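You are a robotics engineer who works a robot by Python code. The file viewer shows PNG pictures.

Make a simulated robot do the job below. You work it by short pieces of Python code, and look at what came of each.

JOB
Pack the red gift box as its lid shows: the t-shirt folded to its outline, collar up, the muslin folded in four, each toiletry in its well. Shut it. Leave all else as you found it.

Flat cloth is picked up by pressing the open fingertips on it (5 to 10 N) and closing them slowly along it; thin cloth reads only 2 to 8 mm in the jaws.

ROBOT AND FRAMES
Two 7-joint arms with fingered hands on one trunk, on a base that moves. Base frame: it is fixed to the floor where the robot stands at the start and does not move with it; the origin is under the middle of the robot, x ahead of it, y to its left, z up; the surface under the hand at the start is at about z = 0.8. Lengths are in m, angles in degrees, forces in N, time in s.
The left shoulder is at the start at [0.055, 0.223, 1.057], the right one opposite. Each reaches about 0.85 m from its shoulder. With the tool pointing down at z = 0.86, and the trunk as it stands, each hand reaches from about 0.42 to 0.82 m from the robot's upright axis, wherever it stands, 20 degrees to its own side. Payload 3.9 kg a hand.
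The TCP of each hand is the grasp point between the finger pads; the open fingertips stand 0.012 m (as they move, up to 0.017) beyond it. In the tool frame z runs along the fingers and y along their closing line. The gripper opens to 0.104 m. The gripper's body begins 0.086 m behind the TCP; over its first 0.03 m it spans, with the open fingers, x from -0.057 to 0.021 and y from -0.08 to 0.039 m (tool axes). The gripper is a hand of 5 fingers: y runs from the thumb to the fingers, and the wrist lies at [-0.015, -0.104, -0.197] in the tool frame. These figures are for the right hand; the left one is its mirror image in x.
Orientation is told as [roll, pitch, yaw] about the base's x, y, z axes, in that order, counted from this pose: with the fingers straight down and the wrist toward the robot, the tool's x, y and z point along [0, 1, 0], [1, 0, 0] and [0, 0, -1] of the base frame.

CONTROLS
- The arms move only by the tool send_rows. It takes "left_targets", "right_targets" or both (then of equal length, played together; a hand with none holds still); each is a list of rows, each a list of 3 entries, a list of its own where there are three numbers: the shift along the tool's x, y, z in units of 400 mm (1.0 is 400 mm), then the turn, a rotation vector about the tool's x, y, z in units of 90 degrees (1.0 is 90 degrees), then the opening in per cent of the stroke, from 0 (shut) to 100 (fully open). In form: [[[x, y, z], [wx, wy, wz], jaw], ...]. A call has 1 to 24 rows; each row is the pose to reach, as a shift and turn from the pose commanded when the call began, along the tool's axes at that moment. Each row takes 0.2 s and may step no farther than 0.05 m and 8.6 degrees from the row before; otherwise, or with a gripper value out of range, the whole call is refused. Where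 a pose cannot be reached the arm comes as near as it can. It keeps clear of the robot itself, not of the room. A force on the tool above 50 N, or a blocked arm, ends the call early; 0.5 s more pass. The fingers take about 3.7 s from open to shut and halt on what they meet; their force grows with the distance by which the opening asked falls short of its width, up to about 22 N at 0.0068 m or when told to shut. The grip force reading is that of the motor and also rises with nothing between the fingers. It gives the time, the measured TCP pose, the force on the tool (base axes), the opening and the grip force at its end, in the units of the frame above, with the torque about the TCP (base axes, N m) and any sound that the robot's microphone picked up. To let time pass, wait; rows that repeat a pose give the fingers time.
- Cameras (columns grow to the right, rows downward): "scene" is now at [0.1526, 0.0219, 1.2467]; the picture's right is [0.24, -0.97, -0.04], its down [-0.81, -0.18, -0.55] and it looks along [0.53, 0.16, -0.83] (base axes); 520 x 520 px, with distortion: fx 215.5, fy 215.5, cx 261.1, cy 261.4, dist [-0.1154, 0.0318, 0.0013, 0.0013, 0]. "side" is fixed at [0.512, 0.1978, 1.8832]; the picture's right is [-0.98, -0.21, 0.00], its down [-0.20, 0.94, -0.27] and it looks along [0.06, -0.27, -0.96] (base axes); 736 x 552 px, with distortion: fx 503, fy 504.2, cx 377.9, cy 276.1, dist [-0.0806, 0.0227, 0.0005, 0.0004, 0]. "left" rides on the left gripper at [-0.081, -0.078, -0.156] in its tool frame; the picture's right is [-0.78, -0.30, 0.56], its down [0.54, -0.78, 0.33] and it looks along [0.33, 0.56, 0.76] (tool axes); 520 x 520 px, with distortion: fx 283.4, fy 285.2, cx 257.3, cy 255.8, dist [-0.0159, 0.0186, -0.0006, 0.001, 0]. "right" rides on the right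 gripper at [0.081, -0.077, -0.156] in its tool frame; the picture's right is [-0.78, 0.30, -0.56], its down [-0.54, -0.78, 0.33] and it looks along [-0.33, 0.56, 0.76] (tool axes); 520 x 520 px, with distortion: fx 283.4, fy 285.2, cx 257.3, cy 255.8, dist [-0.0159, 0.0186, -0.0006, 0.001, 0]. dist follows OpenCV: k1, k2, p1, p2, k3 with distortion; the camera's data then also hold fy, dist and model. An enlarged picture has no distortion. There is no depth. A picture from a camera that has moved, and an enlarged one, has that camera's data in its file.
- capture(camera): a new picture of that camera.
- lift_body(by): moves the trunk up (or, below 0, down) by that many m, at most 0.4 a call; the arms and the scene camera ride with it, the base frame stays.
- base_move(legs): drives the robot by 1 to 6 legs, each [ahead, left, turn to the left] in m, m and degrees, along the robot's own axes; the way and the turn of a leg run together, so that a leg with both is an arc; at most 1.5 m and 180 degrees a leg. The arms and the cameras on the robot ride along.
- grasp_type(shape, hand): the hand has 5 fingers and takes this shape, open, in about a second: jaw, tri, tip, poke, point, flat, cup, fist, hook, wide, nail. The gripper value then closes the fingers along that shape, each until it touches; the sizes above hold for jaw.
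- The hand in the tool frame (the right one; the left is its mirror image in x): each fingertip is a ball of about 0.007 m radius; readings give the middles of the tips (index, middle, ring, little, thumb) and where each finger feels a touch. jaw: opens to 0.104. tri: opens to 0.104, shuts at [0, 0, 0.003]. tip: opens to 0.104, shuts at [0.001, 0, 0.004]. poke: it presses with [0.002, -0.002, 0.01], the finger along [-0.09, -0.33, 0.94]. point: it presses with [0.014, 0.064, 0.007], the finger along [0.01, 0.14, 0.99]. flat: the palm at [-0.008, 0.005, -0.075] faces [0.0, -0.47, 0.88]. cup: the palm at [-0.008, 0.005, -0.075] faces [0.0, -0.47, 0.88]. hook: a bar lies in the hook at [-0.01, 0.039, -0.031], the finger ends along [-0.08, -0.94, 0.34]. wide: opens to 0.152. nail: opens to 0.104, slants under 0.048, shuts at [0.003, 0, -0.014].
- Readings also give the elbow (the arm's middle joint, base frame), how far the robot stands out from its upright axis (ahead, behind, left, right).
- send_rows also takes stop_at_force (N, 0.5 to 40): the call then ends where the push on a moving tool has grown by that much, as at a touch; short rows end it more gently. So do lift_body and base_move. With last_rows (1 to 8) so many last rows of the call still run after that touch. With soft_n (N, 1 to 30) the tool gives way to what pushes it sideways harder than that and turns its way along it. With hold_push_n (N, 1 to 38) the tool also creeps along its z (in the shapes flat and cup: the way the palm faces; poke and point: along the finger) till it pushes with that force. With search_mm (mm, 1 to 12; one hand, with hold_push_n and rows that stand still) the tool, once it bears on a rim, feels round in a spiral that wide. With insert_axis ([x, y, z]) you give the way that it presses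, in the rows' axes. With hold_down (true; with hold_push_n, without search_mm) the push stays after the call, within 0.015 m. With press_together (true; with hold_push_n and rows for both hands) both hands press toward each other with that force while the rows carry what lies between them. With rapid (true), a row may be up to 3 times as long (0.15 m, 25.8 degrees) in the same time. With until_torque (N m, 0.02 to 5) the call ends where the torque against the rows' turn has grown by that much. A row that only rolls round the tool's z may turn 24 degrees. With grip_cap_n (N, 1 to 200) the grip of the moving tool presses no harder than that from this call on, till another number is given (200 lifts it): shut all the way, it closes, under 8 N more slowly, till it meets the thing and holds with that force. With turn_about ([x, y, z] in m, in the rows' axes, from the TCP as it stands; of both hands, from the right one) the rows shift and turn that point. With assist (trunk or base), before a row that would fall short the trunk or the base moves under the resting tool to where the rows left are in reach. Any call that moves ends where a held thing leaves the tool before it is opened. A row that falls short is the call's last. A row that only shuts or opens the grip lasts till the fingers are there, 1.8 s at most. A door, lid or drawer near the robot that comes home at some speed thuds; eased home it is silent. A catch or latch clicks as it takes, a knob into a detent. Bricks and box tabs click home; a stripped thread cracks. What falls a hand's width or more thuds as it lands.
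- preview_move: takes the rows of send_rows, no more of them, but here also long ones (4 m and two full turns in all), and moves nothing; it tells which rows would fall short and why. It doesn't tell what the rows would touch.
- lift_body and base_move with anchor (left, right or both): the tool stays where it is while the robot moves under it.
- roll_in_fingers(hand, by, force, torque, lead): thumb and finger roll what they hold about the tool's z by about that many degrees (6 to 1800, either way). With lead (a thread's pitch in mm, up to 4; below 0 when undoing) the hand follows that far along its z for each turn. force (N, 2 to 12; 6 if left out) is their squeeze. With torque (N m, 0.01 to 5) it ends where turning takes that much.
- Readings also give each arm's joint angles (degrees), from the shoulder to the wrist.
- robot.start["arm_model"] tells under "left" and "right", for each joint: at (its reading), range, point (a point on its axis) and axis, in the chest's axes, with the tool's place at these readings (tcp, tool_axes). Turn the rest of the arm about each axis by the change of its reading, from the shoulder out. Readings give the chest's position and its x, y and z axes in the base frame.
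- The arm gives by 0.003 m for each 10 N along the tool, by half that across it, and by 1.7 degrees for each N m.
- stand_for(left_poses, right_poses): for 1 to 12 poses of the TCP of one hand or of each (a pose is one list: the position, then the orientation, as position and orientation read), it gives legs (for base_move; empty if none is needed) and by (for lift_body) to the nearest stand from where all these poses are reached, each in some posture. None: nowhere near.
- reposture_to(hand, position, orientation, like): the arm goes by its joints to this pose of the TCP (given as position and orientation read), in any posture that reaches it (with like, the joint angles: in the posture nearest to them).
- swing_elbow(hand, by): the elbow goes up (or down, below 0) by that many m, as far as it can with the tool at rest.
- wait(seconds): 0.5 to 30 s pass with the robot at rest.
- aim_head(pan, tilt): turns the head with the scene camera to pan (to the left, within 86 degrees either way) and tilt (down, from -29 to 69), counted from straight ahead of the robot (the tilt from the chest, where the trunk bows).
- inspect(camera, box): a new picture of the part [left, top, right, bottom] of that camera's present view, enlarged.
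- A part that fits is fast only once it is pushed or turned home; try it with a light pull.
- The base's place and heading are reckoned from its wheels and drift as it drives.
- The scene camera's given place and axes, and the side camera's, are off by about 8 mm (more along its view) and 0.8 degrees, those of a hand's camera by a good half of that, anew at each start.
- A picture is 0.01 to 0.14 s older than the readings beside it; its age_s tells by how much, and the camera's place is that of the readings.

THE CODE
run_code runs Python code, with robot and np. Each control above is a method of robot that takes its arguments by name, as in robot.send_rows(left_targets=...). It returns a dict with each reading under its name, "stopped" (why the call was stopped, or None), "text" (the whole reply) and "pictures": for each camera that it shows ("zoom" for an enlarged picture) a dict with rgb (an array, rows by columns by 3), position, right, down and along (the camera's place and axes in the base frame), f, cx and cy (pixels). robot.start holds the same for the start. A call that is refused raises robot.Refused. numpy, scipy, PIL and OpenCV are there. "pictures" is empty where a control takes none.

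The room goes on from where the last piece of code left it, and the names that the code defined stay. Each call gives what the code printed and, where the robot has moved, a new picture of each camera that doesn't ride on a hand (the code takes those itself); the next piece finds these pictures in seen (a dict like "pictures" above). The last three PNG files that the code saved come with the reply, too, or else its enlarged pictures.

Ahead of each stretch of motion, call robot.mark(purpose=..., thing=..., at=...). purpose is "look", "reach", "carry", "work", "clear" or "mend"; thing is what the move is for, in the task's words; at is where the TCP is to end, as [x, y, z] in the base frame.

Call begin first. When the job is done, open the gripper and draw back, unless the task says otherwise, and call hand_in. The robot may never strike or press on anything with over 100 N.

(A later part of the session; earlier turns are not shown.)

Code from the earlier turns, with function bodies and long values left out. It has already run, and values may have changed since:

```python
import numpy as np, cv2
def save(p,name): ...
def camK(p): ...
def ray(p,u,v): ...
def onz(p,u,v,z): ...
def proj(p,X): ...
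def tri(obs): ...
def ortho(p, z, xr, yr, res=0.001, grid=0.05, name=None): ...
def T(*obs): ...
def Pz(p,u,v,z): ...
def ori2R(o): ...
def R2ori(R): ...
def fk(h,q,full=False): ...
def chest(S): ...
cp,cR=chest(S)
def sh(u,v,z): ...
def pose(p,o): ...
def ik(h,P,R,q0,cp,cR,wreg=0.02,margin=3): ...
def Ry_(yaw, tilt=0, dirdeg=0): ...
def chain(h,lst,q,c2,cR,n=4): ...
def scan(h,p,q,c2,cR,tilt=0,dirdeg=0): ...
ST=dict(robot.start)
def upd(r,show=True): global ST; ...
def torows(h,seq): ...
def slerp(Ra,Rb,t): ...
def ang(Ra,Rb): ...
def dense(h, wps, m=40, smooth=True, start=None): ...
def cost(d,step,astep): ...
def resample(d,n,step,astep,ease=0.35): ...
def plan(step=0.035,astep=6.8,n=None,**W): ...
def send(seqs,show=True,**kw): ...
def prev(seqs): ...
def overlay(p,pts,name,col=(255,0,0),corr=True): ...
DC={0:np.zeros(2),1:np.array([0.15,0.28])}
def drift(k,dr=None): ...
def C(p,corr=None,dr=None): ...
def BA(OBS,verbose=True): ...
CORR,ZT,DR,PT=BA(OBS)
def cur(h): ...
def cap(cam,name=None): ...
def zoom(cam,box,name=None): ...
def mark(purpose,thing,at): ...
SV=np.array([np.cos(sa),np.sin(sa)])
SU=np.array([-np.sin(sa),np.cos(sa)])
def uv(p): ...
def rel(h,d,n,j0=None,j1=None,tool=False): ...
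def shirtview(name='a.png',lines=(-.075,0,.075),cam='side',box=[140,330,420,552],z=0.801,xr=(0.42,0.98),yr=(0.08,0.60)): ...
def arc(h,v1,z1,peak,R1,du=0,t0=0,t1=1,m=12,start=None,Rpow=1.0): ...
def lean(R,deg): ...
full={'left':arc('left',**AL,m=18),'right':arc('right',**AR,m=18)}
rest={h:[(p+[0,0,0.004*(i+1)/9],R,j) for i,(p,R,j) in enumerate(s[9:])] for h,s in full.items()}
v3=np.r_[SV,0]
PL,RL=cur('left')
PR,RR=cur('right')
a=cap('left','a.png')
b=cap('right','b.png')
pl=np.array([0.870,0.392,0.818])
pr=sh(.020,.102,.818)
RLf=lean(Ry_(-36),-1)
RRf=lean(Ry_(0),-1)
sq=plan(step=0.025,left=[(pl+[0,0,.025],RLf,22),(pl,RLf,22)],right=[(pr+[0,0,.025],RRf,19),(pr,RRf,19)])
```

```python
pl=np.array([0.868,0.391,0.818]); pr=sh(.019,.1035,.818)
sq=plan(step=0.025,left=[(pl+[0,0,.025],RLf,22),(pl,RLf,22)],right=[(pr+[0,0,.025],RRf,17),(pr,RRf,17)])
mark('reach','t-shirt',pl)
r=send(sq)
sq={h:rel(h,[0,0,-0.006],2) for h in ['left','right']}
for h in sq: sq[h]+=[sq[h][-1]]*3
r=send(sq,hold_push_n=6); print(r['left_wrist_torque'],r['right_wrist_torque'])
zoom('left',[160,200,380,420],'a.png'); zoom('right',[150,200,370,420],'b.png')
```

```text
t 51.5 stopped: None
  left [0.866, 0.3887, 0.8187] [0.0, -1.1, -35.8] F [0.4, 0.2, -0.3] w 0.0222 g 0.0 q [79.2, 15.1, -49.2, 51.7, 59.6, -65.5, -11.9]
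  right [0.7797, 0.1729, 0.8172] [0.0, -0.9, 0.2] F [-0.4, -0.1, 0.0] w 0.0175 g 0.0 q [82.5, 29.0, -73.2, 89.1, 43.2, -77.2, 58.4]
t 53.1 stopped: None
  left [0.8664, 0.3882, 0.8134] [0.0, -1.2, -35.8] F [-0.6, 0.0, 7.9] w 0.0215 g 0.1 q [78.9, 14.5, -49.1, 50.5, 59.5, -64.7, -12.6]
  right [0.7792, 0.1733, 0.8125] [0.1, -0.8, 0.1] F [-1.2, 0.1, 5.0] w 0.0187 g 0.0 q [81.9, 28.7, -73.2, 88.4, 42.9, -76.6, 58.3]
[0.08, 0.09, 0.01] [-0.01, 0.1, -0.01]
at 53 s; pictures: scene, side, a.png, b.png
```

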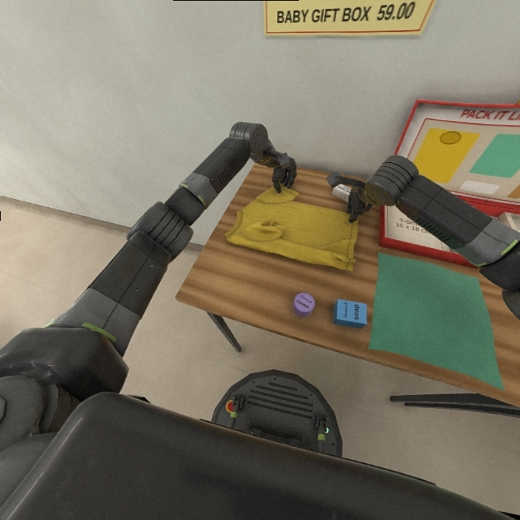

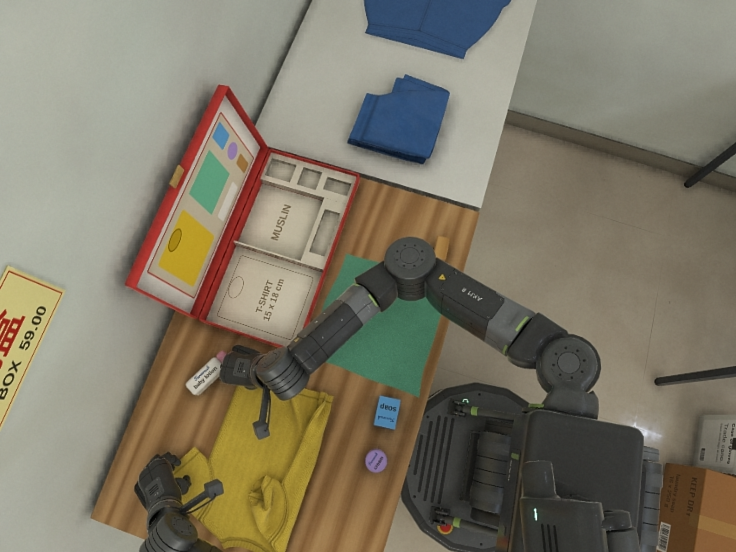

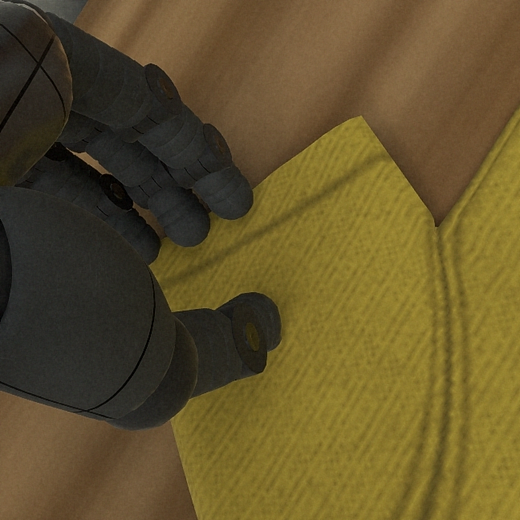

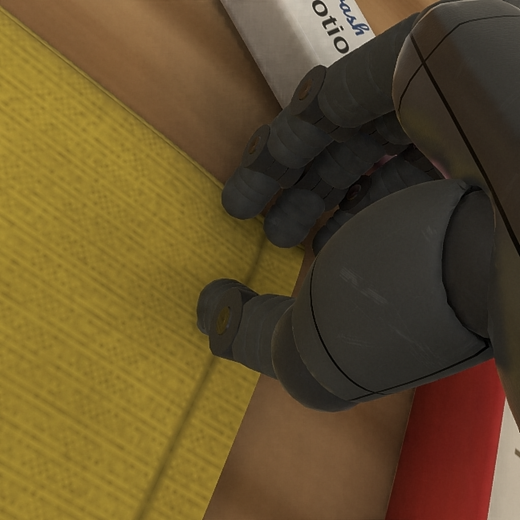

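```python
mark('work','t-shirt',cur('left')[0])
sq={}
for h,dg,j0,sft in [('left',1.5,22,-0.007),('right',2.5,17,-0.005)]:
    P,R=cur(h); Rn=lean(R,dg)
    sq[h]=[(P,Rn,j0)]*2+[(P+R@np.array([0,sft*k/7,0]),Rn,j0*(1-k/7)) for k in range(1,8)]
    sq[h]+=[sq[h][-1]]*3
r=send(sq,hold_push_n=7)
zoom('left',[160,200,380,420],'a.png'); zoom('right',[150,200,370,420],'b.png')
print(uv(cur('left')[0]),uv(cur('right')[0]))
```

```text
t 55.9 stopped: None
  left [0.8615, 0.3915, 0.813] [0.3, -0.3, -35.8] F [1.8, 0.5, 8.3] w 0.0055 g 22.5 q [78.6, 15.3, -49.3, 52.3, 59.1, -65.9, -11.7]
  right [0.7759, 0.173, 0.8115] [0.2, 1.3, 0.0] F [1.0, -1.1, 6.2] w 0.0031 g 22.2 q [82.0, 28.4, -72.6, 87.6, 44.8, -77.8, 57.3]
[0.2439 0.1648] [0.0185 0.0995]
at 56 s; pictures: scene, side, a.png, b.png
```

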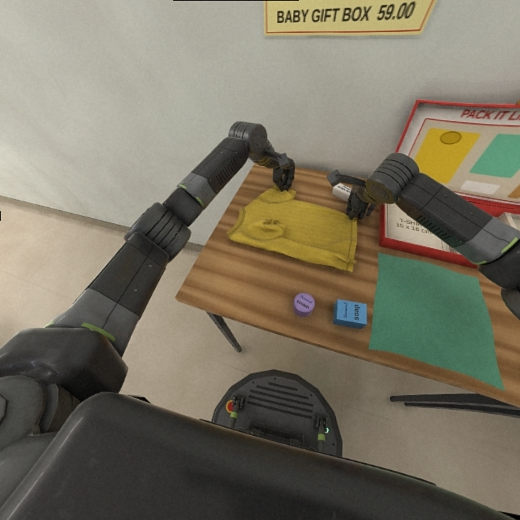

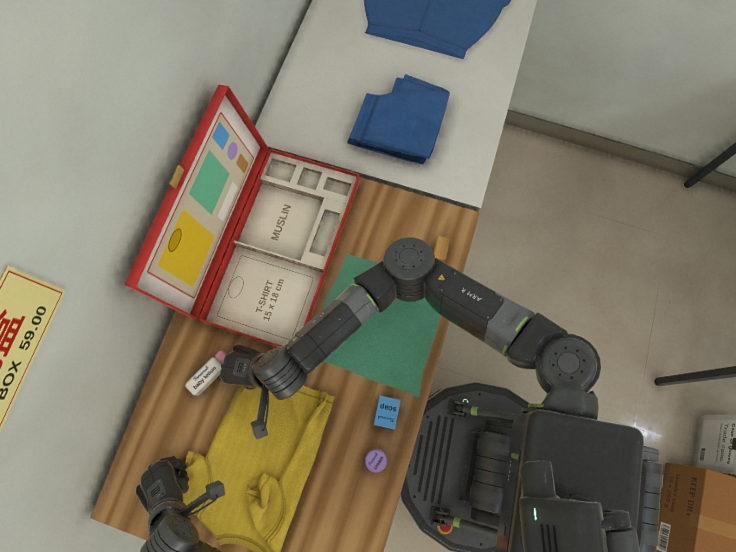

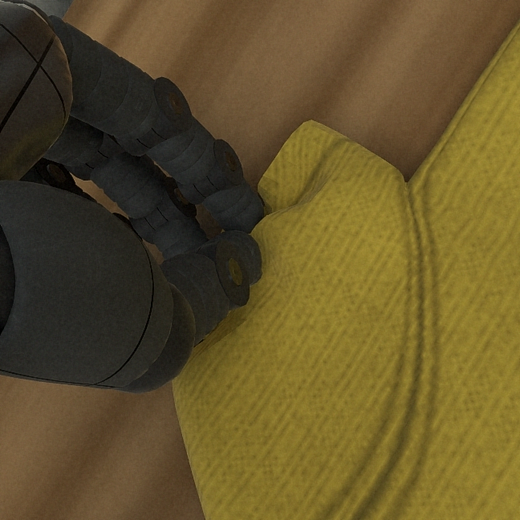

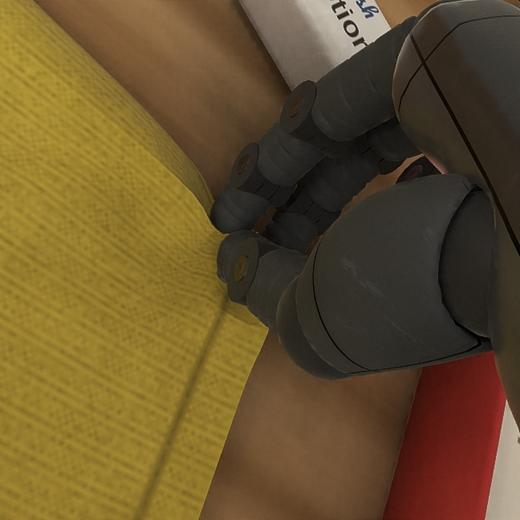

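```python
shirtview('a.png',lines=(-.086,-.011,.064),z=0.804); shirtview('b.png',lines=(-.086,-.011,.064),cam='scene',box=[210,160,400,330],z=0.803)
```

```text
at 61 s; pictures: a.png, b.png
```

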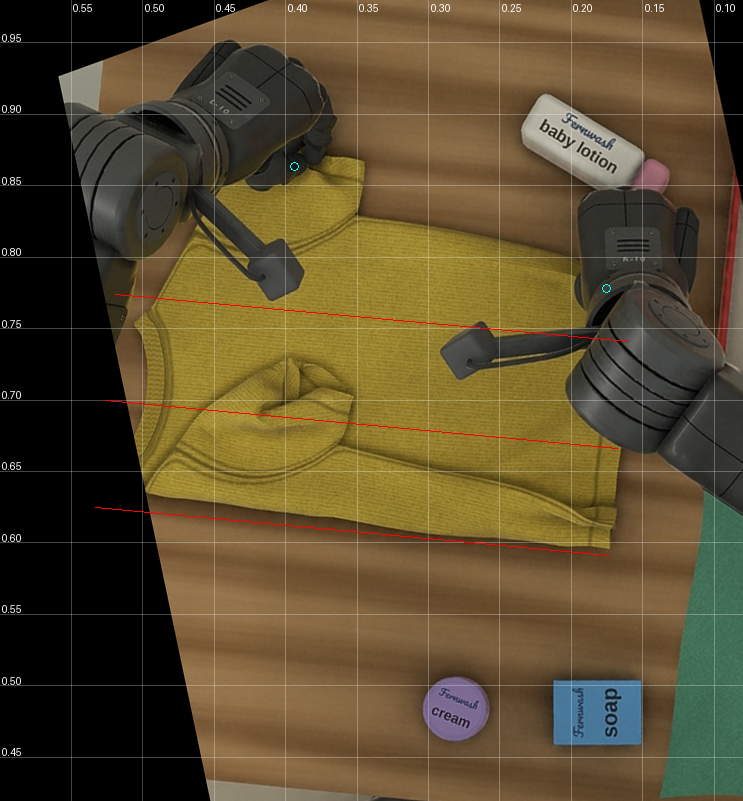

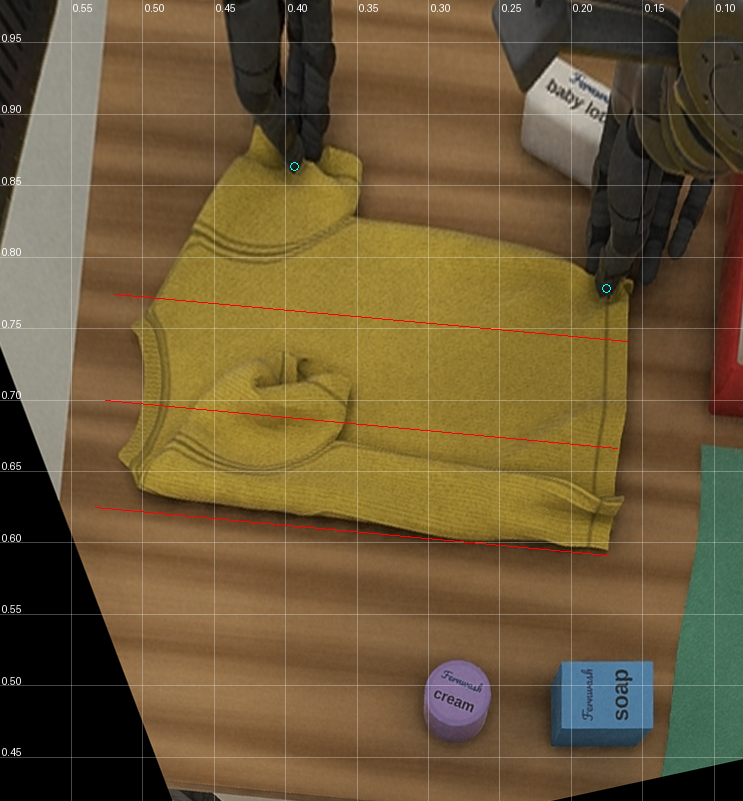

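```python
AL=dict(v1=-0.024,z1=0.833,peak=0.062,R1=Ry_(18,-35,-5),du=0.0); AR=dict(v1=0.028,z1=0.822,peak=0.020,R1=Ry_(8,-40,-5),du=0.0)
full={'left':arc('left',**AL,m=20),'right':arc('right',**AR,m=20)}
pv=prev(full)
if 'every row' in pv['text']:
    mark('work','t-shirt',full['left'][-1][0])
    r=send({h:s[:16] for h,s in full.items()})
    a=cap('left','a.png'); b=cap('right','b.png'); shirtview('c.png',lines=(-.077,-.005,.069),z=0.804)
```

```text
every row is in reach
left fingertips at the last pose, as now bent (base frame): [[0.685, 0.408, 0.834], [0.675, 0.421, 0.829], [0.668, 0.437, 0.826], [0.66, 0.451, 0.834], [0.672, 0.409, 0.83]]
right fingertips at the last pose, as now bent (base frame): [[0.712, 0.188, 0.819], [0.711, 0.17, 0.821], [0.708, 0.152, 0.823], [0.703, 0.139, 0.838], [0.701, 0.18, 0.816]]
t 69.5 stopped: None
  left [0.7004, 0.4071, 0.8641] [-8.4, -26.4, 8.6] F [0.5, -0.1, 0.4] w 0.0027 g 22.0 q [50.9, 32.8, -47.5, 124.6, 3.1, -86.4, 63.8]
  right [0.7134, 0.1789, 0.8282] [-7.7, -30.4, 8.3] F [0.0, 0.4, 0.6] w 0.0008 g 22.0 q [72.9, 38.5, -81.8, 119.5, 1.1, -79.5, 75.7]
at 70 s; pictures: scene, side, a.png, b.png, c.png
```

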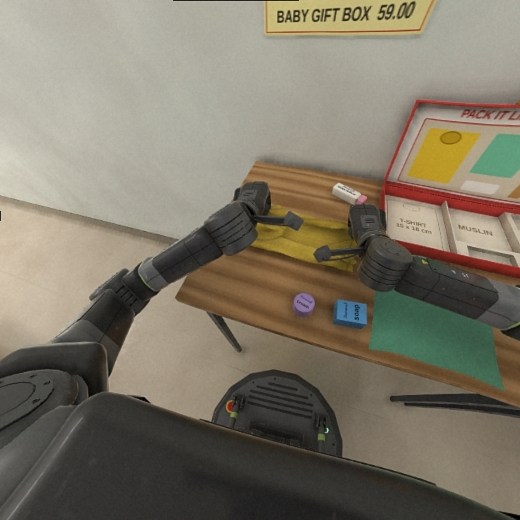

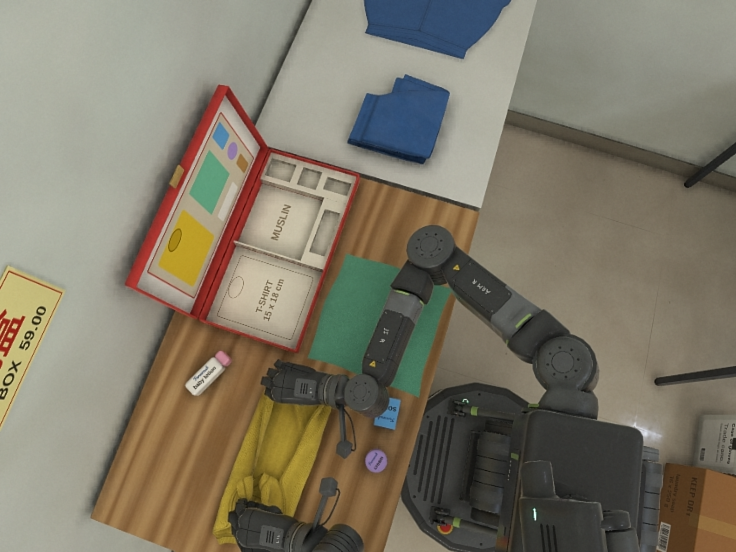

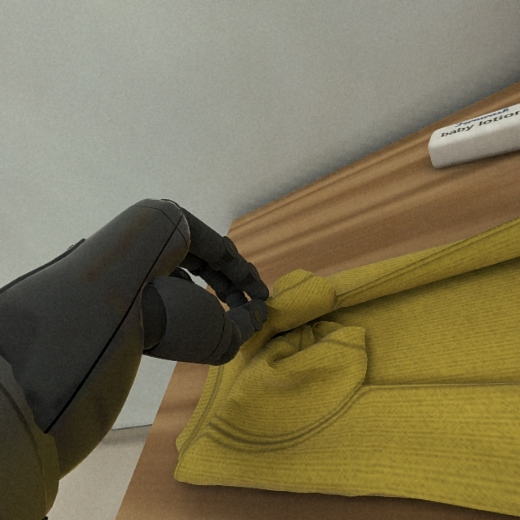

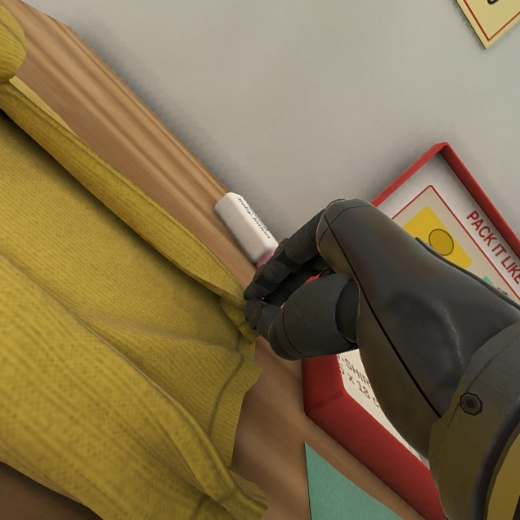

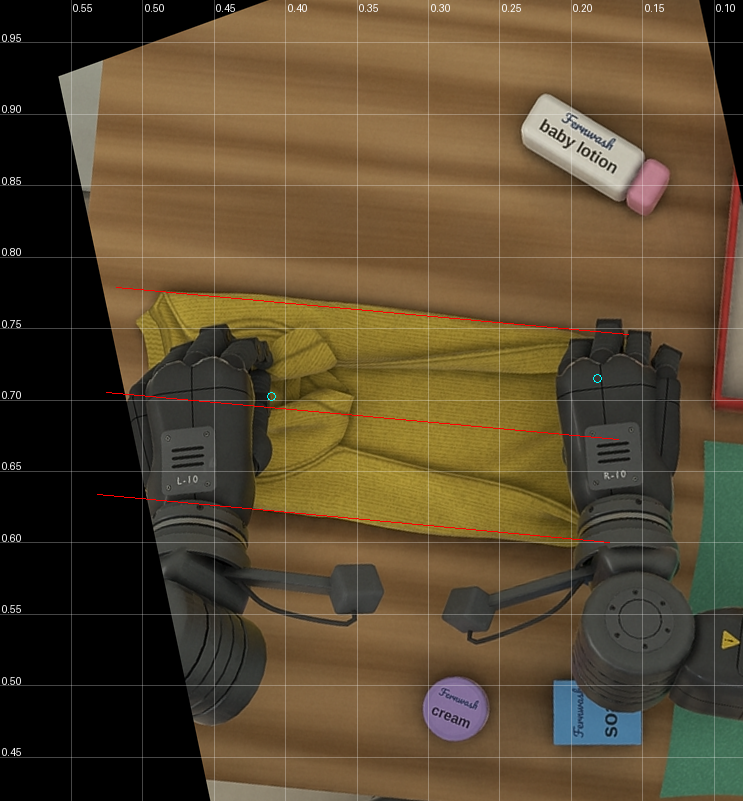

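```python
r=send({h:s[16:] for h,s in full.items()})
a=cap('left','a.png'); b=cap('right','b.png'); shirtview('c.png',lines=(-.077,-.005,.069),z=0.804)
```

```text
t 70.8 stopped: None
  left [0.6739, 0.4074, 0.8326] [-15.8, -31.9, 22.9] F [0.7, 0.1, 0.6] w 0.0027 g 21.9 q [41.4, 30.3, -52.7, 127.3, -19.0, -89.7, 77.0]
  right [0.7044, 0.1795, 0.8213] [-10.8, -39.1, 12.1] F [0.3, 0.5, 0.1] w 0.0 g 21.9 q [68.1, 39.9, -85.2, 121.2, -14.7, -77.8, 79.4]
at 71 s; pictures: scene, side, a.png, b.png, c.png
```

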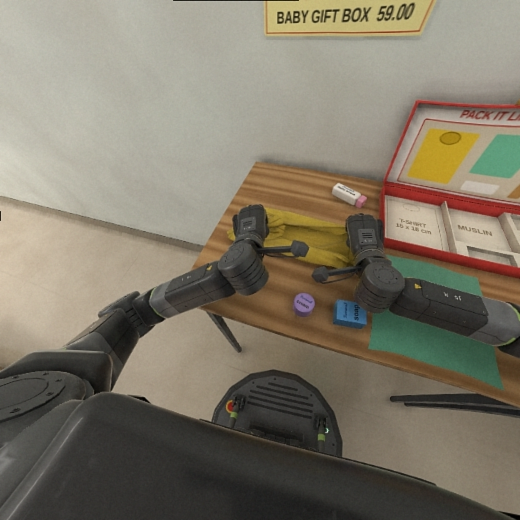

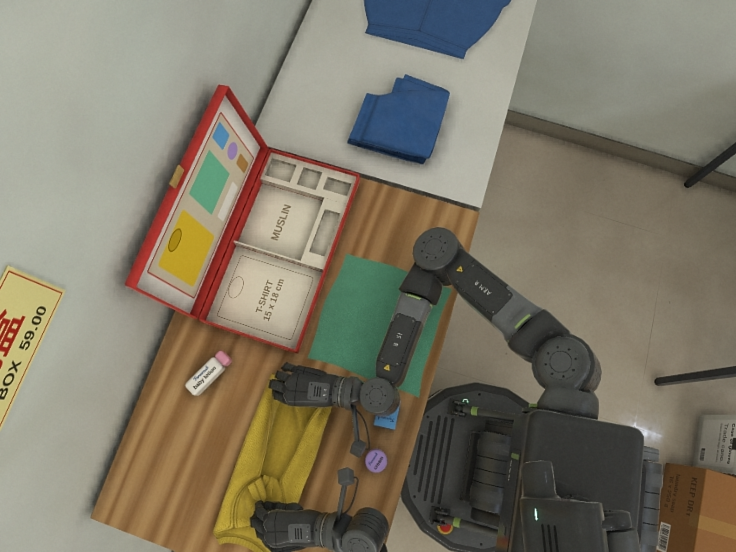

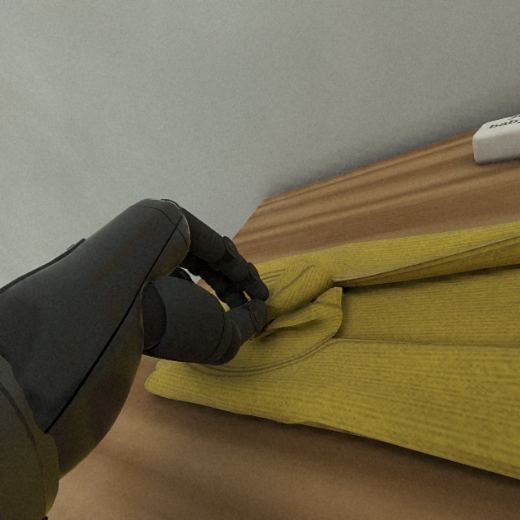

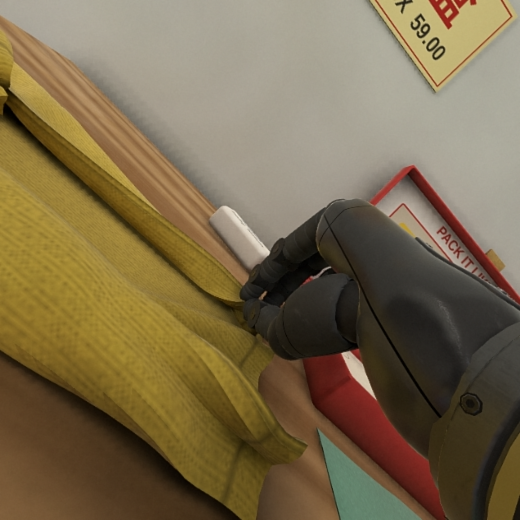

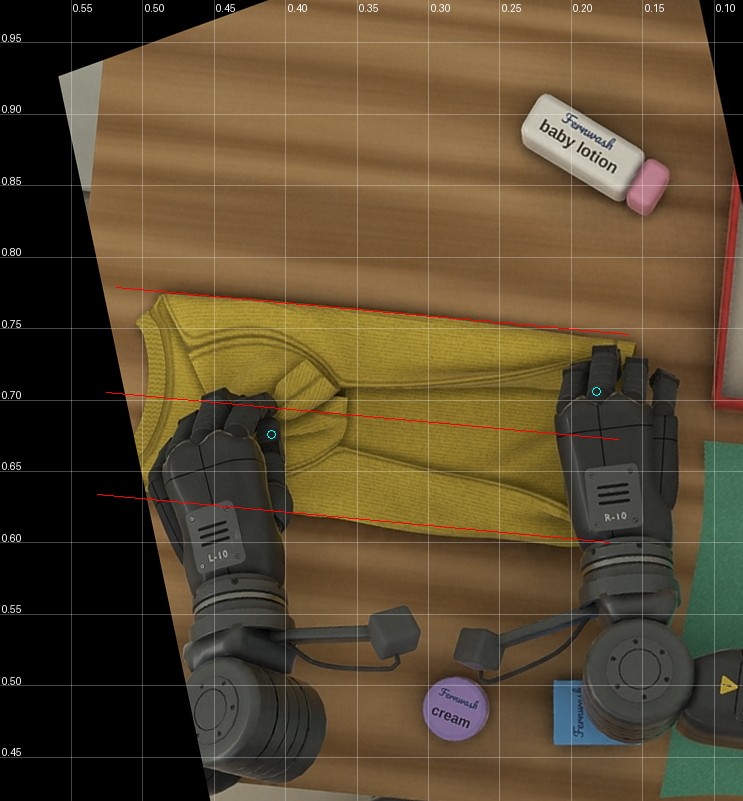

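```python
cp0=cp.copy()
qL=ST['left_joint angles'];qR=ST['right_joint angles']
for b in [(0.15,0.28,0),(0.22,0.30,0)]:
    c2=cp0+b; print(b)
    print(' hem fold')
    q1=chain('left',[(sh(.02,.05,.812),Ry_(-95)),(sh(.18,.05,.95),Ry_(-95,15,85)),(sh(.335,.052,.835),Ry_(-95,35,85))],qL,c2,cR)
    q2=chain('right',[(sh(.02,-.065,.812),Ry_(85)),(sh(.18,-.063,.95),Ry_(85,10,85)),(sh(.335,-.06,.835),Ry_(85,30,85))],qR,c2,cR)
    print(' alt right'); chain('right',[(sh(.02,-.065,.812),Ry_(40)),(sh(.335,-.06,.835),Ry_(40,30,85)),(sh(.335,-.06,.835),Ry_(-5,35,85))],qR,c2,cR)
    print(' crease')
    chain('left',[(sh(.195,.05,.82),Ry_(-95)),(sh(.195,.05,.82),Ry_(-130))],q1,c2,cR)
    chain('right',[(sh(.195,-.06,.82),Ry_(-5)),(sh(.195,-.06,.82),Ry_(-50))],q2,c2,cR)
for b in [(0.15,0.0,0),(0.22,0.0,0)]:
    c2=cp0+b; print(b,'box')
    chain('left',[(np.array([.88,.045,1.0]),Ry_(-40,-20,-5)),(np.array([.72,.06,.845]),Ry_(-40,-35,-5))],qL,c2,cR)
    chain('right',[(np.array([.87,-.07,1.0]),Ry_(40,-20,-5)),(np.array([.71,-.055,.845]),Ry_(40,-35,-5))],qR,c2,cR)
```

```text
(0.15, 0.28, 0)
 hem fold
   left [0.73 0.18 0.81] [  0.   0. -95.] [ 81.  -2. -57.  48.  83. -78. -54.] 0.0 0.0 elbow [0.52 0.47 0.97]
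   left [0.74 0.34 0.95] [  0. -15. -95.] [ 84.  18. -42.  59.  99. -92. -58.] 0.0 0.0 elbow [0.51 0.59 0.99]
   left [0.76 0.5  0.84] [  0. -35. -95.] [  79.   23.  -33.   19.  109. -105.  -98.] 0.0 0.0 elbow [0.5  0.62 0.97]
   right [0.61 0.19 0.81] [ 0.  0. 85.] [ 92.  45. -89. 104. 103. -54. -32.] 0.0 0.0 elbow [ 0.45 -0.16  1.03]
   right [0.63 0.35 0.95] [ 0. 10. 85.] [111.  13. -87.  82. 107. -71. -15.] 0.0 0.0 elbow [0.52 0.01 1.12]
   right [0.65 0.51 0.84] [ 0. 30. 85.] [ 99. -20. -90.  48.  91. -72. -17.] 12.1 11.7 elbow [0.51 0.19 1.06]
 alt right
   right [0.61 0.19 0.81] [ 0.  0. 40.] [ 86.  47. -84. 121.  58. -61.  39.] 0.0 0.0 elbow [ 0.44 -0.17  1.01]
   right [0.65 0.51 0.84] [-22.  21.  36.] [ 98. -20. -90.  61.  62. -79.  36.] 11.5 11.1 elbow [0.51 0.19 1.05]
   right [0.65 0.51 0.84] [-35.   0.  -5.] [ 94. -20. -90.  69.  44. -94.  75.] 27.1 26.5 elbow [0.51 0.19 1.03]
 crease
   left [0.74 0.36 0.82] [  0.   0. -95.] [ 77.  18. -49.  60.  87. -88. -62.] 0.0 0.0 elbow [0.5  0.59 0.95]
   left [0.74 0.36 0.82] [   0.    0. -130.] [  88.    2.  -54.   25.   89. -107. -106.] 0.0 0.0 elbow [0.53 0.5  1.01]
   right [0.64 0.37 0.82] [ 0.  0. -5.] [ 98.   3. -96.  97.  51. -91. 101.] 0.0 0.0 elbow [0.53 0.06 1.05]
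   right [0.64 0.37 0.82] [  0.   0. -50.] [  97.  -11.  -95.   77.   63. -112.  133.] 0.0 0.0 elbow [0.52 0.14 1.04]
(0.22, 0.3, 0)
 hem fold
   left [0.73 0.18 0.81] [  0.   0. -95.] [ 76.   3. -62.  71.  81. -75. -37.] 0.0 0.0 elbow [0.58 0.52 0.94]
   left [0.74 0.34 0.95] [  0. -15. -95.] [ 78.  25. -43.  82. 102. -86. -43.] 0.0 0.0 elbow [0.56 0.65 0.96]
   left [0.76 0.5  0.84] [  0. -35. -95.] [ 58.  36. -29.  64. 118. -93. -79.] 0.0 0.0 elbow [0.49 0.71 0.89]
   right [0.61 0.19 0.81] [ 0.  0. 85.] [ 95.  55. -94. 120.  99. -50. -25.] 0.0 0.0 elbow [ 0.48 -0.18  1.04]
   right [0.63 0.35 0.95] [ 0. 10. 85.] [114.  20. -88. 101. 106. -67.  -3.] 0.0 0.0 elbow [ 0.58 -0.01  1.14]
   right [0.65 0.51 0.84] [ 0. 30. 85.] [ 99. -20. -90.  58.  91. -80.  -7.] 2.9 2.8 elbow [0.58 0.21 1.06]
 alt right
   right [0.61 0.19 0.81] [ 0.  0. 40.] [ 84.  55. -85. 136.  54. -64.  46.] 0.0 0.0 elbow [ 0.47 -0.18  1.01]
   right [0.65 0.51 0.84] [-22.  21.  36.] [ 98. -20. -90.  72.  63. -90.  45.] 5.4 5.2 elbow [0.58 0.21 1.05]
   right [0.65 0.51 0.84] [-35.   0.  -5.] [  94.  -20.  -90.   79.   49. -105.   83.] 23.3 22.4 elbow [0.58 0.21 1.03]
 crease
   left [0.74 0.36 0.82] [  0.   0. -95.] [ 70.  24. -50.  83.  87. -86. -47.] 0.0 0.0 elbow [0.55 0.64 0.92]
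   left [0.74 0.36 0.82] [   0.    0. -130.] [  77.   15.  -54.   63.   95. -104.  -83.] 0.0 0.0 elbow [0.58 0.59 0.95]
   right [0.64 0.37 0.82] [ 0.  0. -5.] [  96.    5.  -95.  113.   51. -101.  110.] 0.0 0.0 elbow [0.6  0.07 1.04]
   right [0.64 0.37 0.82] [  0.   0. -50.] [ 102.   -8. -100.   94.   74. -112.  150.] 0.0 0.0 elbow [0.6  0.14 1.07]
(0.15, 0.0, 0) box
   left [0.88 0.04 1.  ] [ 12. -16. -42.] [ 90.  13. -47.  63.  52. -66.  -6.] 0.0 0.0 elbow [0.53 0.28 1.02]
   left [0.72 0.06 0.84] [ 22. -28. -46.] [ 50.  32. -48. 116.  17. -57.  17.] 0.0 0.0 elbow [0.4  0.39 0.85]
   right [ 0.87 -0.07  1.  ] [-14. -14.  42.] [102.  22. -73.  67.  69. -57.   2.] 0.0 0.0 elbow [ 0.51 -0.33  1.08]
   right [ 0.71 -0.06  0.84] [-26. -24.  46.] [ 73.  39. -77. 118.  13. -60.  41.] 0.0 0.0 elbow [ 0.45 -0.41  0.94]
(0.22, 0.0, 0) box
   left [0.88 0.04 1.  ] [ 12. -16. -42.] [ 85.  20. -48.  85.  50. -74.   6.] 0.0 0.0 elbow [0.58 0.32 0.99]
   left [0.72 0.06 0.84] [ 22. -28. -46.] [ 47.  37. -52. 130.  10. -63.  26.] 0.0 0.0 elbow [0.45 0.41 0.85]
   right [ 0.87 -0.07  1.  ] [-14. -14.  42.] [102.  31. -74.  88.  64. -61.  16.] 0.0 0.0 elbow [ 0.56 -0.38  1.07]
   right [ 0.71 -0.06  0.84] [-26. -24.  46.] [ 74.  42. -83. 132.   8. -70.  48.] 0.0 0.0 elbow [ 0.51 -0.43  0.95]
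at 71 s; pictures: none, as the robot has not moved
```

```python
for b in [(0.20,0.36,0)]:
    c2=cp0+b; print(b)
    q1=chain('left',[(sh(.02,.05,.812),Ry_(-95)),(sh(.18,.05,.95),Ry_(-95,15,85)),(sh(.335,.052,.835),Ry_(-95,35,85))],qL,c2,cR)
    q2=chain('right',[(sh(.02,-.065,.812),Ry_(85)),(sh(.18,-.063,.95),Ry_(85,10,85)),(sh(.335,-.06,.835),Ry_(85,30,85))],qR,c2,cR)
    chain('left',[(sh(.195,.05,.82),Ry_(-95)),(sh(.195,.05,.82),Ry_(-130))],q1,c2,cR)
    chain('right',[(sh(.195,-.06,.82),Ry_(-5)),(sh(.195,-.06,.82),Ry_(-50))],q2,c2,cR)
PL,RL=cur('left'); PR,RR=cur('right')
mark('clear','t-shirt',PL+[0,0,.09])
sq={'left':[(PL+[0,0,.002],RL,22)]*2,'right':[(PR+[0,0,.002],RR,20)]*2}
r=send(sq)
sq=plan(step=0.025,left=[(PL-v3*.012+[0,0,.025],RL,22),(np.array([0.68,0.40,0.93]),Ry_(-40,-10,-5),20)],right=[(PR-v3*.012+[0,0,.02],RR,20),(np.array([0.62,0.10,0.92]),Ry_(60,-10,-5),20)])
r=send(sq)
shirtview('c.png',lines=(-.077,-.005,.069),z=0.804); a=cap('left','a.png'); b=cap('right','b.png')
```

```text
(0.2, 0.36, 0)
   left [0.73 0.18 0.81] [  0.   0. -95.] [ 79. -10. -60.  53.  78. -75. -43.] 0.0 0.0 elbow [0.56 0.51 0.96]
   left [0.74 0.34 0.95] [  0. -15. -95.] [ 80.  14. -42.  74.  95. -86. -44.] 0.0 0.0 elbow [0.56 0.65 0.96]
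   left [0.76 0.5  0.84] [  0. -35. -95.] [ 60.  27. -27.  62. 110. -91. -76.] 0.0 0.0 elbow [0.5  0.72 0.88]
   right [0.61 0.19 0.81] [ 0.  0. 85.] [ 92.  62. -91. 115. 107. -55. -40.] 0.0 0.0 elbow [ 0.42 -0.14  1.04]
   right [0.63 0.35 0.95] [ 0. 10. 85.] [113.  29. -88. 103. 108. -69. -11.] 0.0 0.0 elbow [ 0.54 -0.    1.13]
   right [0.65 0.51 0.84] [ 0. 30. 85.] [ 106.  -12. -100.   64.  102.  -76.  -10.] 0.0 0.0 elbow [0.57 0.23 1.09]
   left [0.74 0.36 0.82] [  0.   0. -95.] [ 72.  13. -50.  73.  81. -86. -48.] 0.0 0.0 elbow [0.55 0.64 0.92]
   left [0.74 0.36 0.82] [   0.    0. -130.] [  81.    3.  -53.   49.   89. -103.  -86.] 0.0 0.0 elbow [0.57 0.58 0.96]
   right [0.64 0.37 0.82] [ 0.  0. -5.] [ 109.   14. -107.  119.   56.  -86.  114.] 0.0 0.0 elbow [0.57 0.07 1.11]
   right [0.64 0.37 0.82] [  0.   0. -50.] [ 104.    3. -102.  102.   74. -109.  148.] 0.0 0.0 elbow [0.58 0.14 1.08]
t 71.7 stopped: None
  left [0.6738, 0.4081, 0.8346] [-15.7, -31.8, 22.9] F [0.6, -0.1, 0.6] w 0.0211 g 0.2 q [41.5, 30.4, -52.5, 127.6, -18.7, -90.0, 76.7]
  right [0.7049, 0.1796, 0.8238] [-10.6, -39.0, 12.1] F [0.2, 0.3, 0.7] w 0.0203 g 0.1 q [68.4, 39.9, -84.9, 121.4, -14.2, -77.7, 79.1]
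t 74.6 stopped: None
  left [0.678, 0.3962, 0.9304] [5.9, -8.2, -40.5] F [0.6, -0.2, 0.2] w 0.0218 g 0.0 q [72.2, 38.9, -44.4, 114.3, 59.2, -82.1, 16.8]
  right [0.6183, 0.0971, 0.9202] [-9.1, -4.4, 60.5] F [-0.2, -0.1, 0.1] w 0.0215 g 0.0 q [103.6, 65.9, -84.8, 120.6, 91.5, -55.0, -6.5]
at 75 s; pictures: scene, side, c.png, a.png, b.png
```

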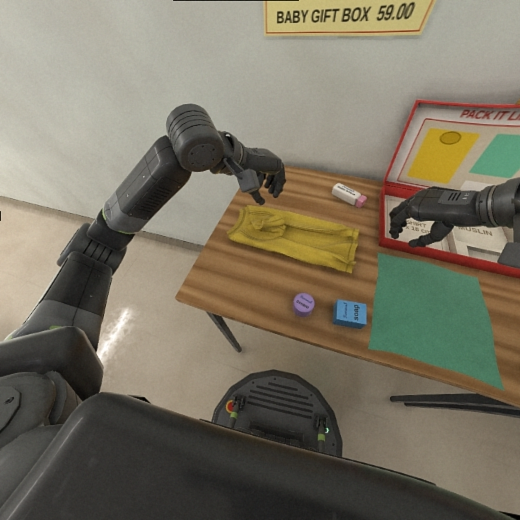

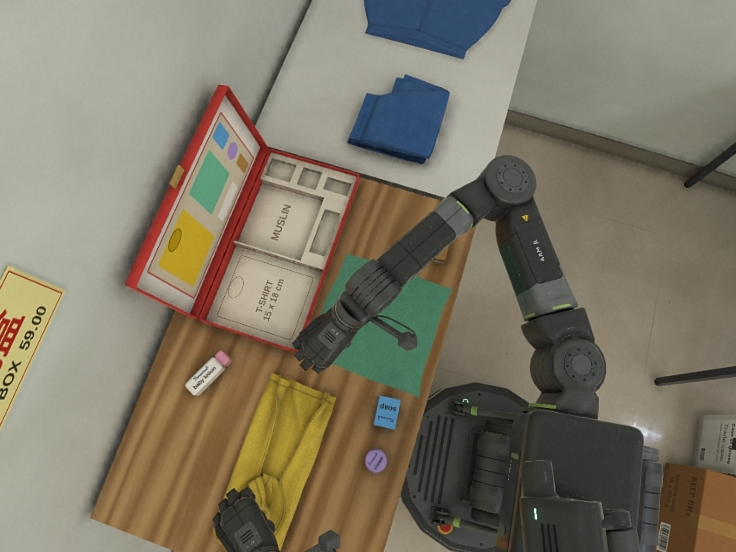

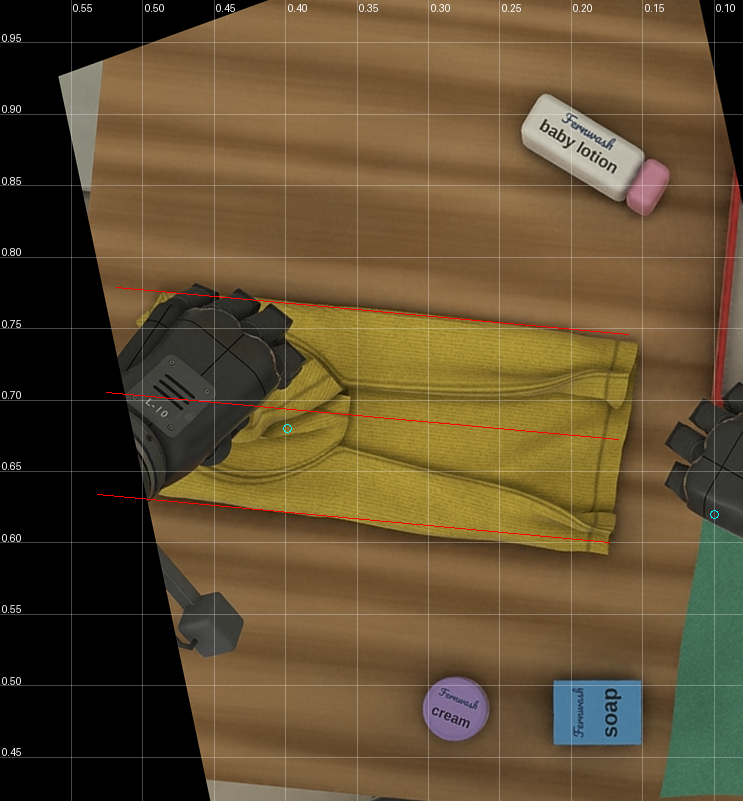

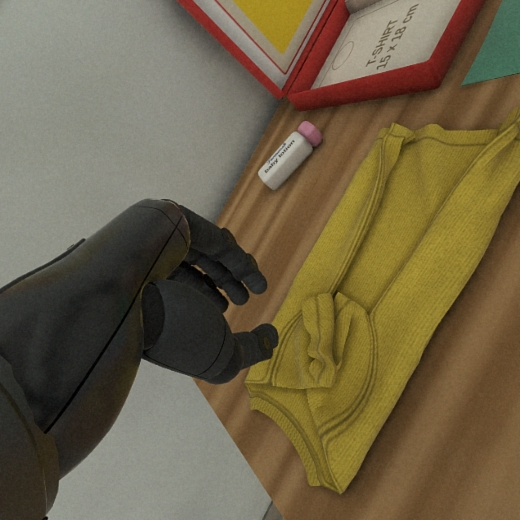

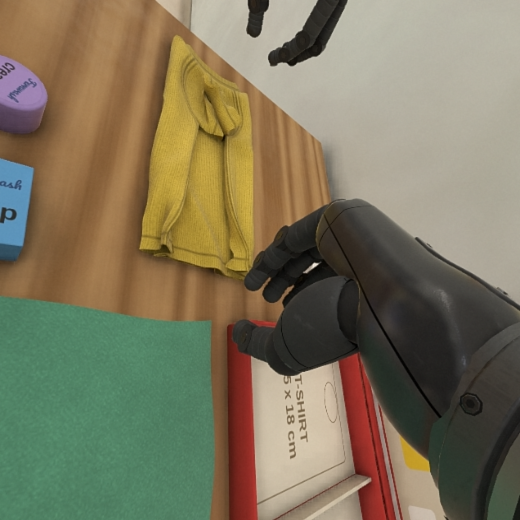

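```python
mark('reach','t-shirt',[0.735,0.18,0.83])
r=upd(robot.base_move(legs=[[0.05,0.075,0]])); print(r['robot x, y, heading'],r['chest position'])
STAND=2; DC[2]=np.array(r['robot x, y, heading'][:2]); DR[2]=DR[1].copy()
Y7=zoom('scene',[230,180,450,400]); overlay(Y7,list(PT.values()),'a.png')
Y8=cap('right'); overlay(Y8,list(PT.values()),'b.png')
for p in (Y7,Y8): print({k:np.round(proj(C(p),PT[k])[0],1) for k in ['mFL','mNL','soap1','soap2','soap3','soap4','tabFL','tabNL','ell']})
```

```text
t 76.3 stopped: None
  left [0.7275, 0.4705, 0.9307] [5.9, -8.2, -40.6] F [0.1, 0.0, 0.3] w 0.0218 g 0.0 q [72.1, 38.9, -44.3, 114.4, 59.3, -82.1, 16.8]
  right [0.6675, 0.1716, 0.9202] [-9.1, -4.4, 60.3] F [-0.3, 0.0, 0.3] w 0.0215 g 0.2 q [103.6, 65.9, -84.8, 120.6, 91.3, -55.0, -6.3]
[0.1992, 0.3547, 0.0] [0.2148, 0.3538, 1.063]
{'mFL': array([403.9, 217.9]), 'mNL': array([410.8, 471.5]), 'soap1': array([397.4, 355.2]), 'soap2': array([405.6, 408.8]), 'soap3': array([327.2, 393.1]), 'soap4': array([322.7, 341.2]), 'tabFL': array([95.6, -6.9]), 'tabNL': array([-72.6, 330.3]), 'ell': array([482.4, 101.4])}
{'mFL': array([171.9, 406.8]), 'mNL': array([-1839.2,   840.4]), 'soap1': array([-159. ,  391.6]), 'soap2': array([-570. ,  464.2]), 'soap3': array([-365.4,  245.4]), 'soap4': array([-111.8,  258.6]), 'tabFL': array([314. , 159.8]), 'tabNL': array([-150.9, -219.5]), 'ell': array([322.5, 475.9])}
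at 76 s; pictures: scene, side, a.png, b.png
```

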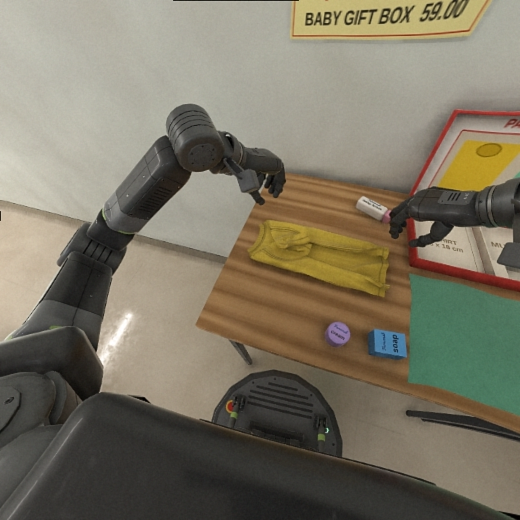

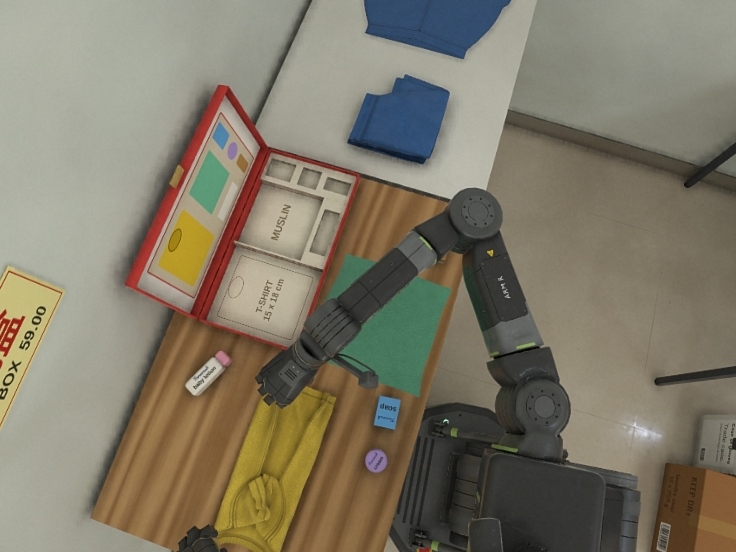

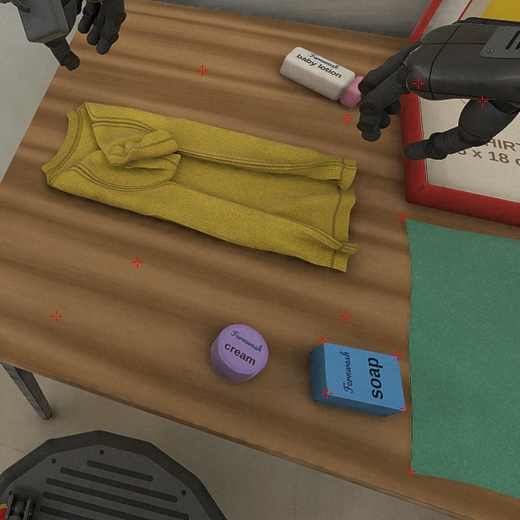

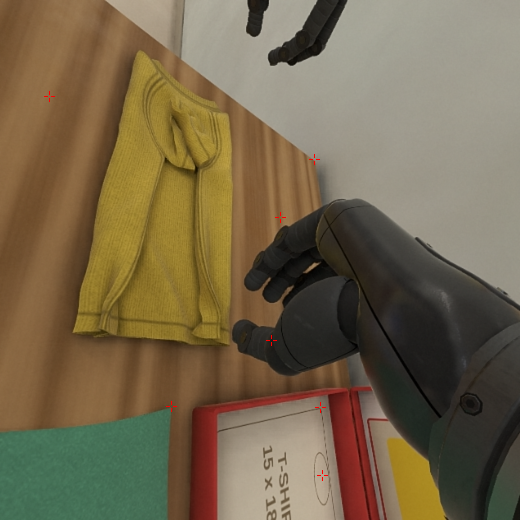

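```python
for px in [(73,333),(229,345),(110,337),(193,343)]:
    P=Pz(Y8,*px,0.802); print(px,P,uv(P))
for px in [(346,271),(357,159),(41,167),(74,108),(47,183),(85,103)]:
    P=Pz(Y7,*px,0.802); print(px,P,uv(P))
pr=sh(.0195,-.070,.822); pl=sh(.0135,.046,.822)
RRh=lean(Ry_(85),-3); RLh=lean(Ry_(-95),1.5)
sq=plan(step=0.03,left=[(pl+[0,.06,.06],RLh,20),(pl+[0,0,.02],RLh,20),(pl,RLh,20)],right=[(pr+[0,0,.04],RRh,20),(pr,RRh,20)])
pv=prev(sq)
```

```text
(73, 333) [0.5909 0.1744 0.802 ] [-0.     -0.0865]
(229, 345) [0.7399 0.1536 0.802 ] [-0.0069  0.0638]
(110, 337) [0.6172 0.1698 0.802 ] [-0.0022 -0.0599]
(193, 343) [0.6947 0.1592 0.802 ] [-0.0055  0.0183]
(346, 271) [0.5923 0.1746 0.802 ] [ 0.0004 -0.0851]
(357, 159) [0.7436 0.1494 0.802 ] [-0.0108  0.0679]
(41, 167) [0.6621 0.5174 0.802 ] [ 0.3482 -0.0472]
(74, 108) [0.7652 0.4991 0.802 ] [0.3394 0.0571]
(47, 183) [0.6404 0.5042 0.802 ] [ 0.333  -0.0676]
(85, 103) [0.7768 0.4865 0.802 ] [0.328  0.0698]
every row is in reach
left fingertips at the last pose, as now bent (base frame): [[0.715, 0.157, 0.817], [0.732, 0.155, 0.817], [0.748, 0.153, 0.821], [0.763, 0.149, 0.834], [0.724, 0.192, 0.819]]
right fingertips at the last pose, as now bent (base frame): [[0.604, 0.209, 0.819], [0.62, 0.207, 0.82], [0.637, 0.205, 0.823], [0.651, 0.206, 0.835], [0.606, 0.172, 0.818]]
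at 76 s; pictures: scene, side
```

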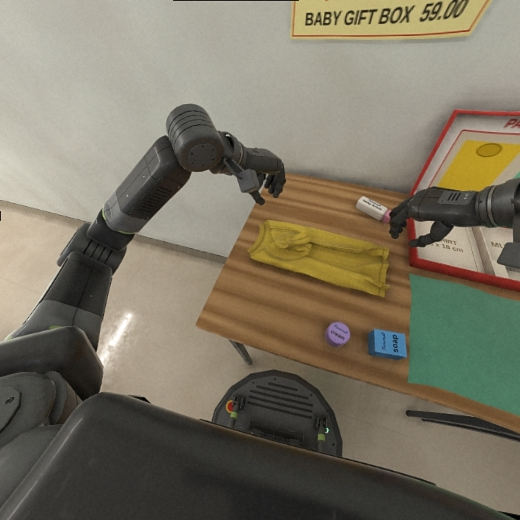

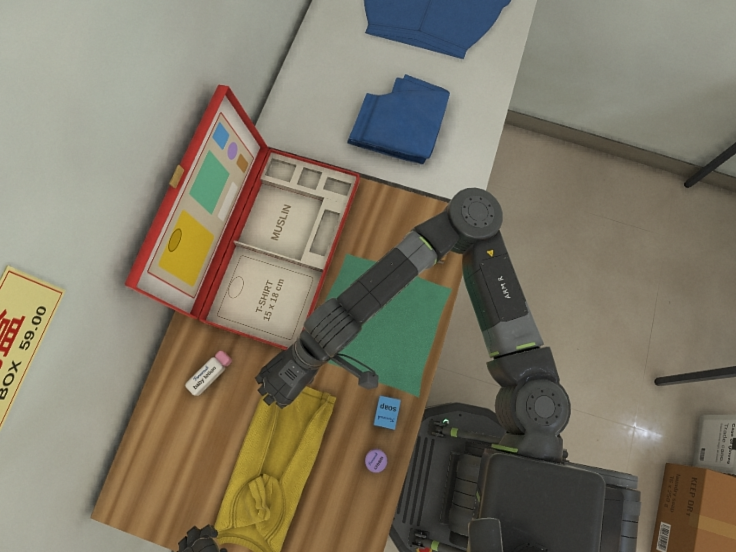

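```python
r=send(sq)
if not r['stopped']:
    sq={h:rel(h,[0,0,-0.007],3) for h in ['left','right']}
    for h in sq: sq[h]+=[sq[h][-1]]*4
    r=send(sq,hold_push_n=7); print(r['left_wrist_torque'],r['right_wrist_torque'])
zoom('left',[160,200,380,420],'a.png'); zoom('right',[150,200,370,420],'b.png')
```

```text
t 79.8 stopped: None
  left [0.7225, 0.1735, 0.8212] [0.0, 1.7, -94.9] F [0.5, -0.3, 0.2] w 0.0218 g 0.1 q [87.1, -7.2, -74.2, 54.1, 91.8, -68.3, -39.6]
  right [0.6075, 0.1891, 0.8216] [0.2, -3.2, 85.0] F [-0.2, 0.0, 0.4] w 0.0215 g 0.1 q [89.5, 64.2, -86.6, 117.0, 108.8, -54.4, -40.6]
t 81.8 stopped: None
  left [0.7219, 0.173, 0.8143] [0.1, 1.7, -94.9] F [0.5, -0.2, 6.5] w 0.0218 g 0.1 q [86.3, -7.4, -74.2, 53.5, 91.3, -67.9, -40.3]
  right [0.6075, 0.1898, 0.815] [0.0, -3.2, 85.0] F [-0.1, -0.1, 5.9] w 0.0199 g 0.0 q [88.5, 64.0, -86.7, 116.7, 108.0, -53.7, -41.0]
[0.07, 0.01, -0.02] [-0.09, 0.01, -0.02]
at 82 s; pictures: scene, side, a.png, b.png
```

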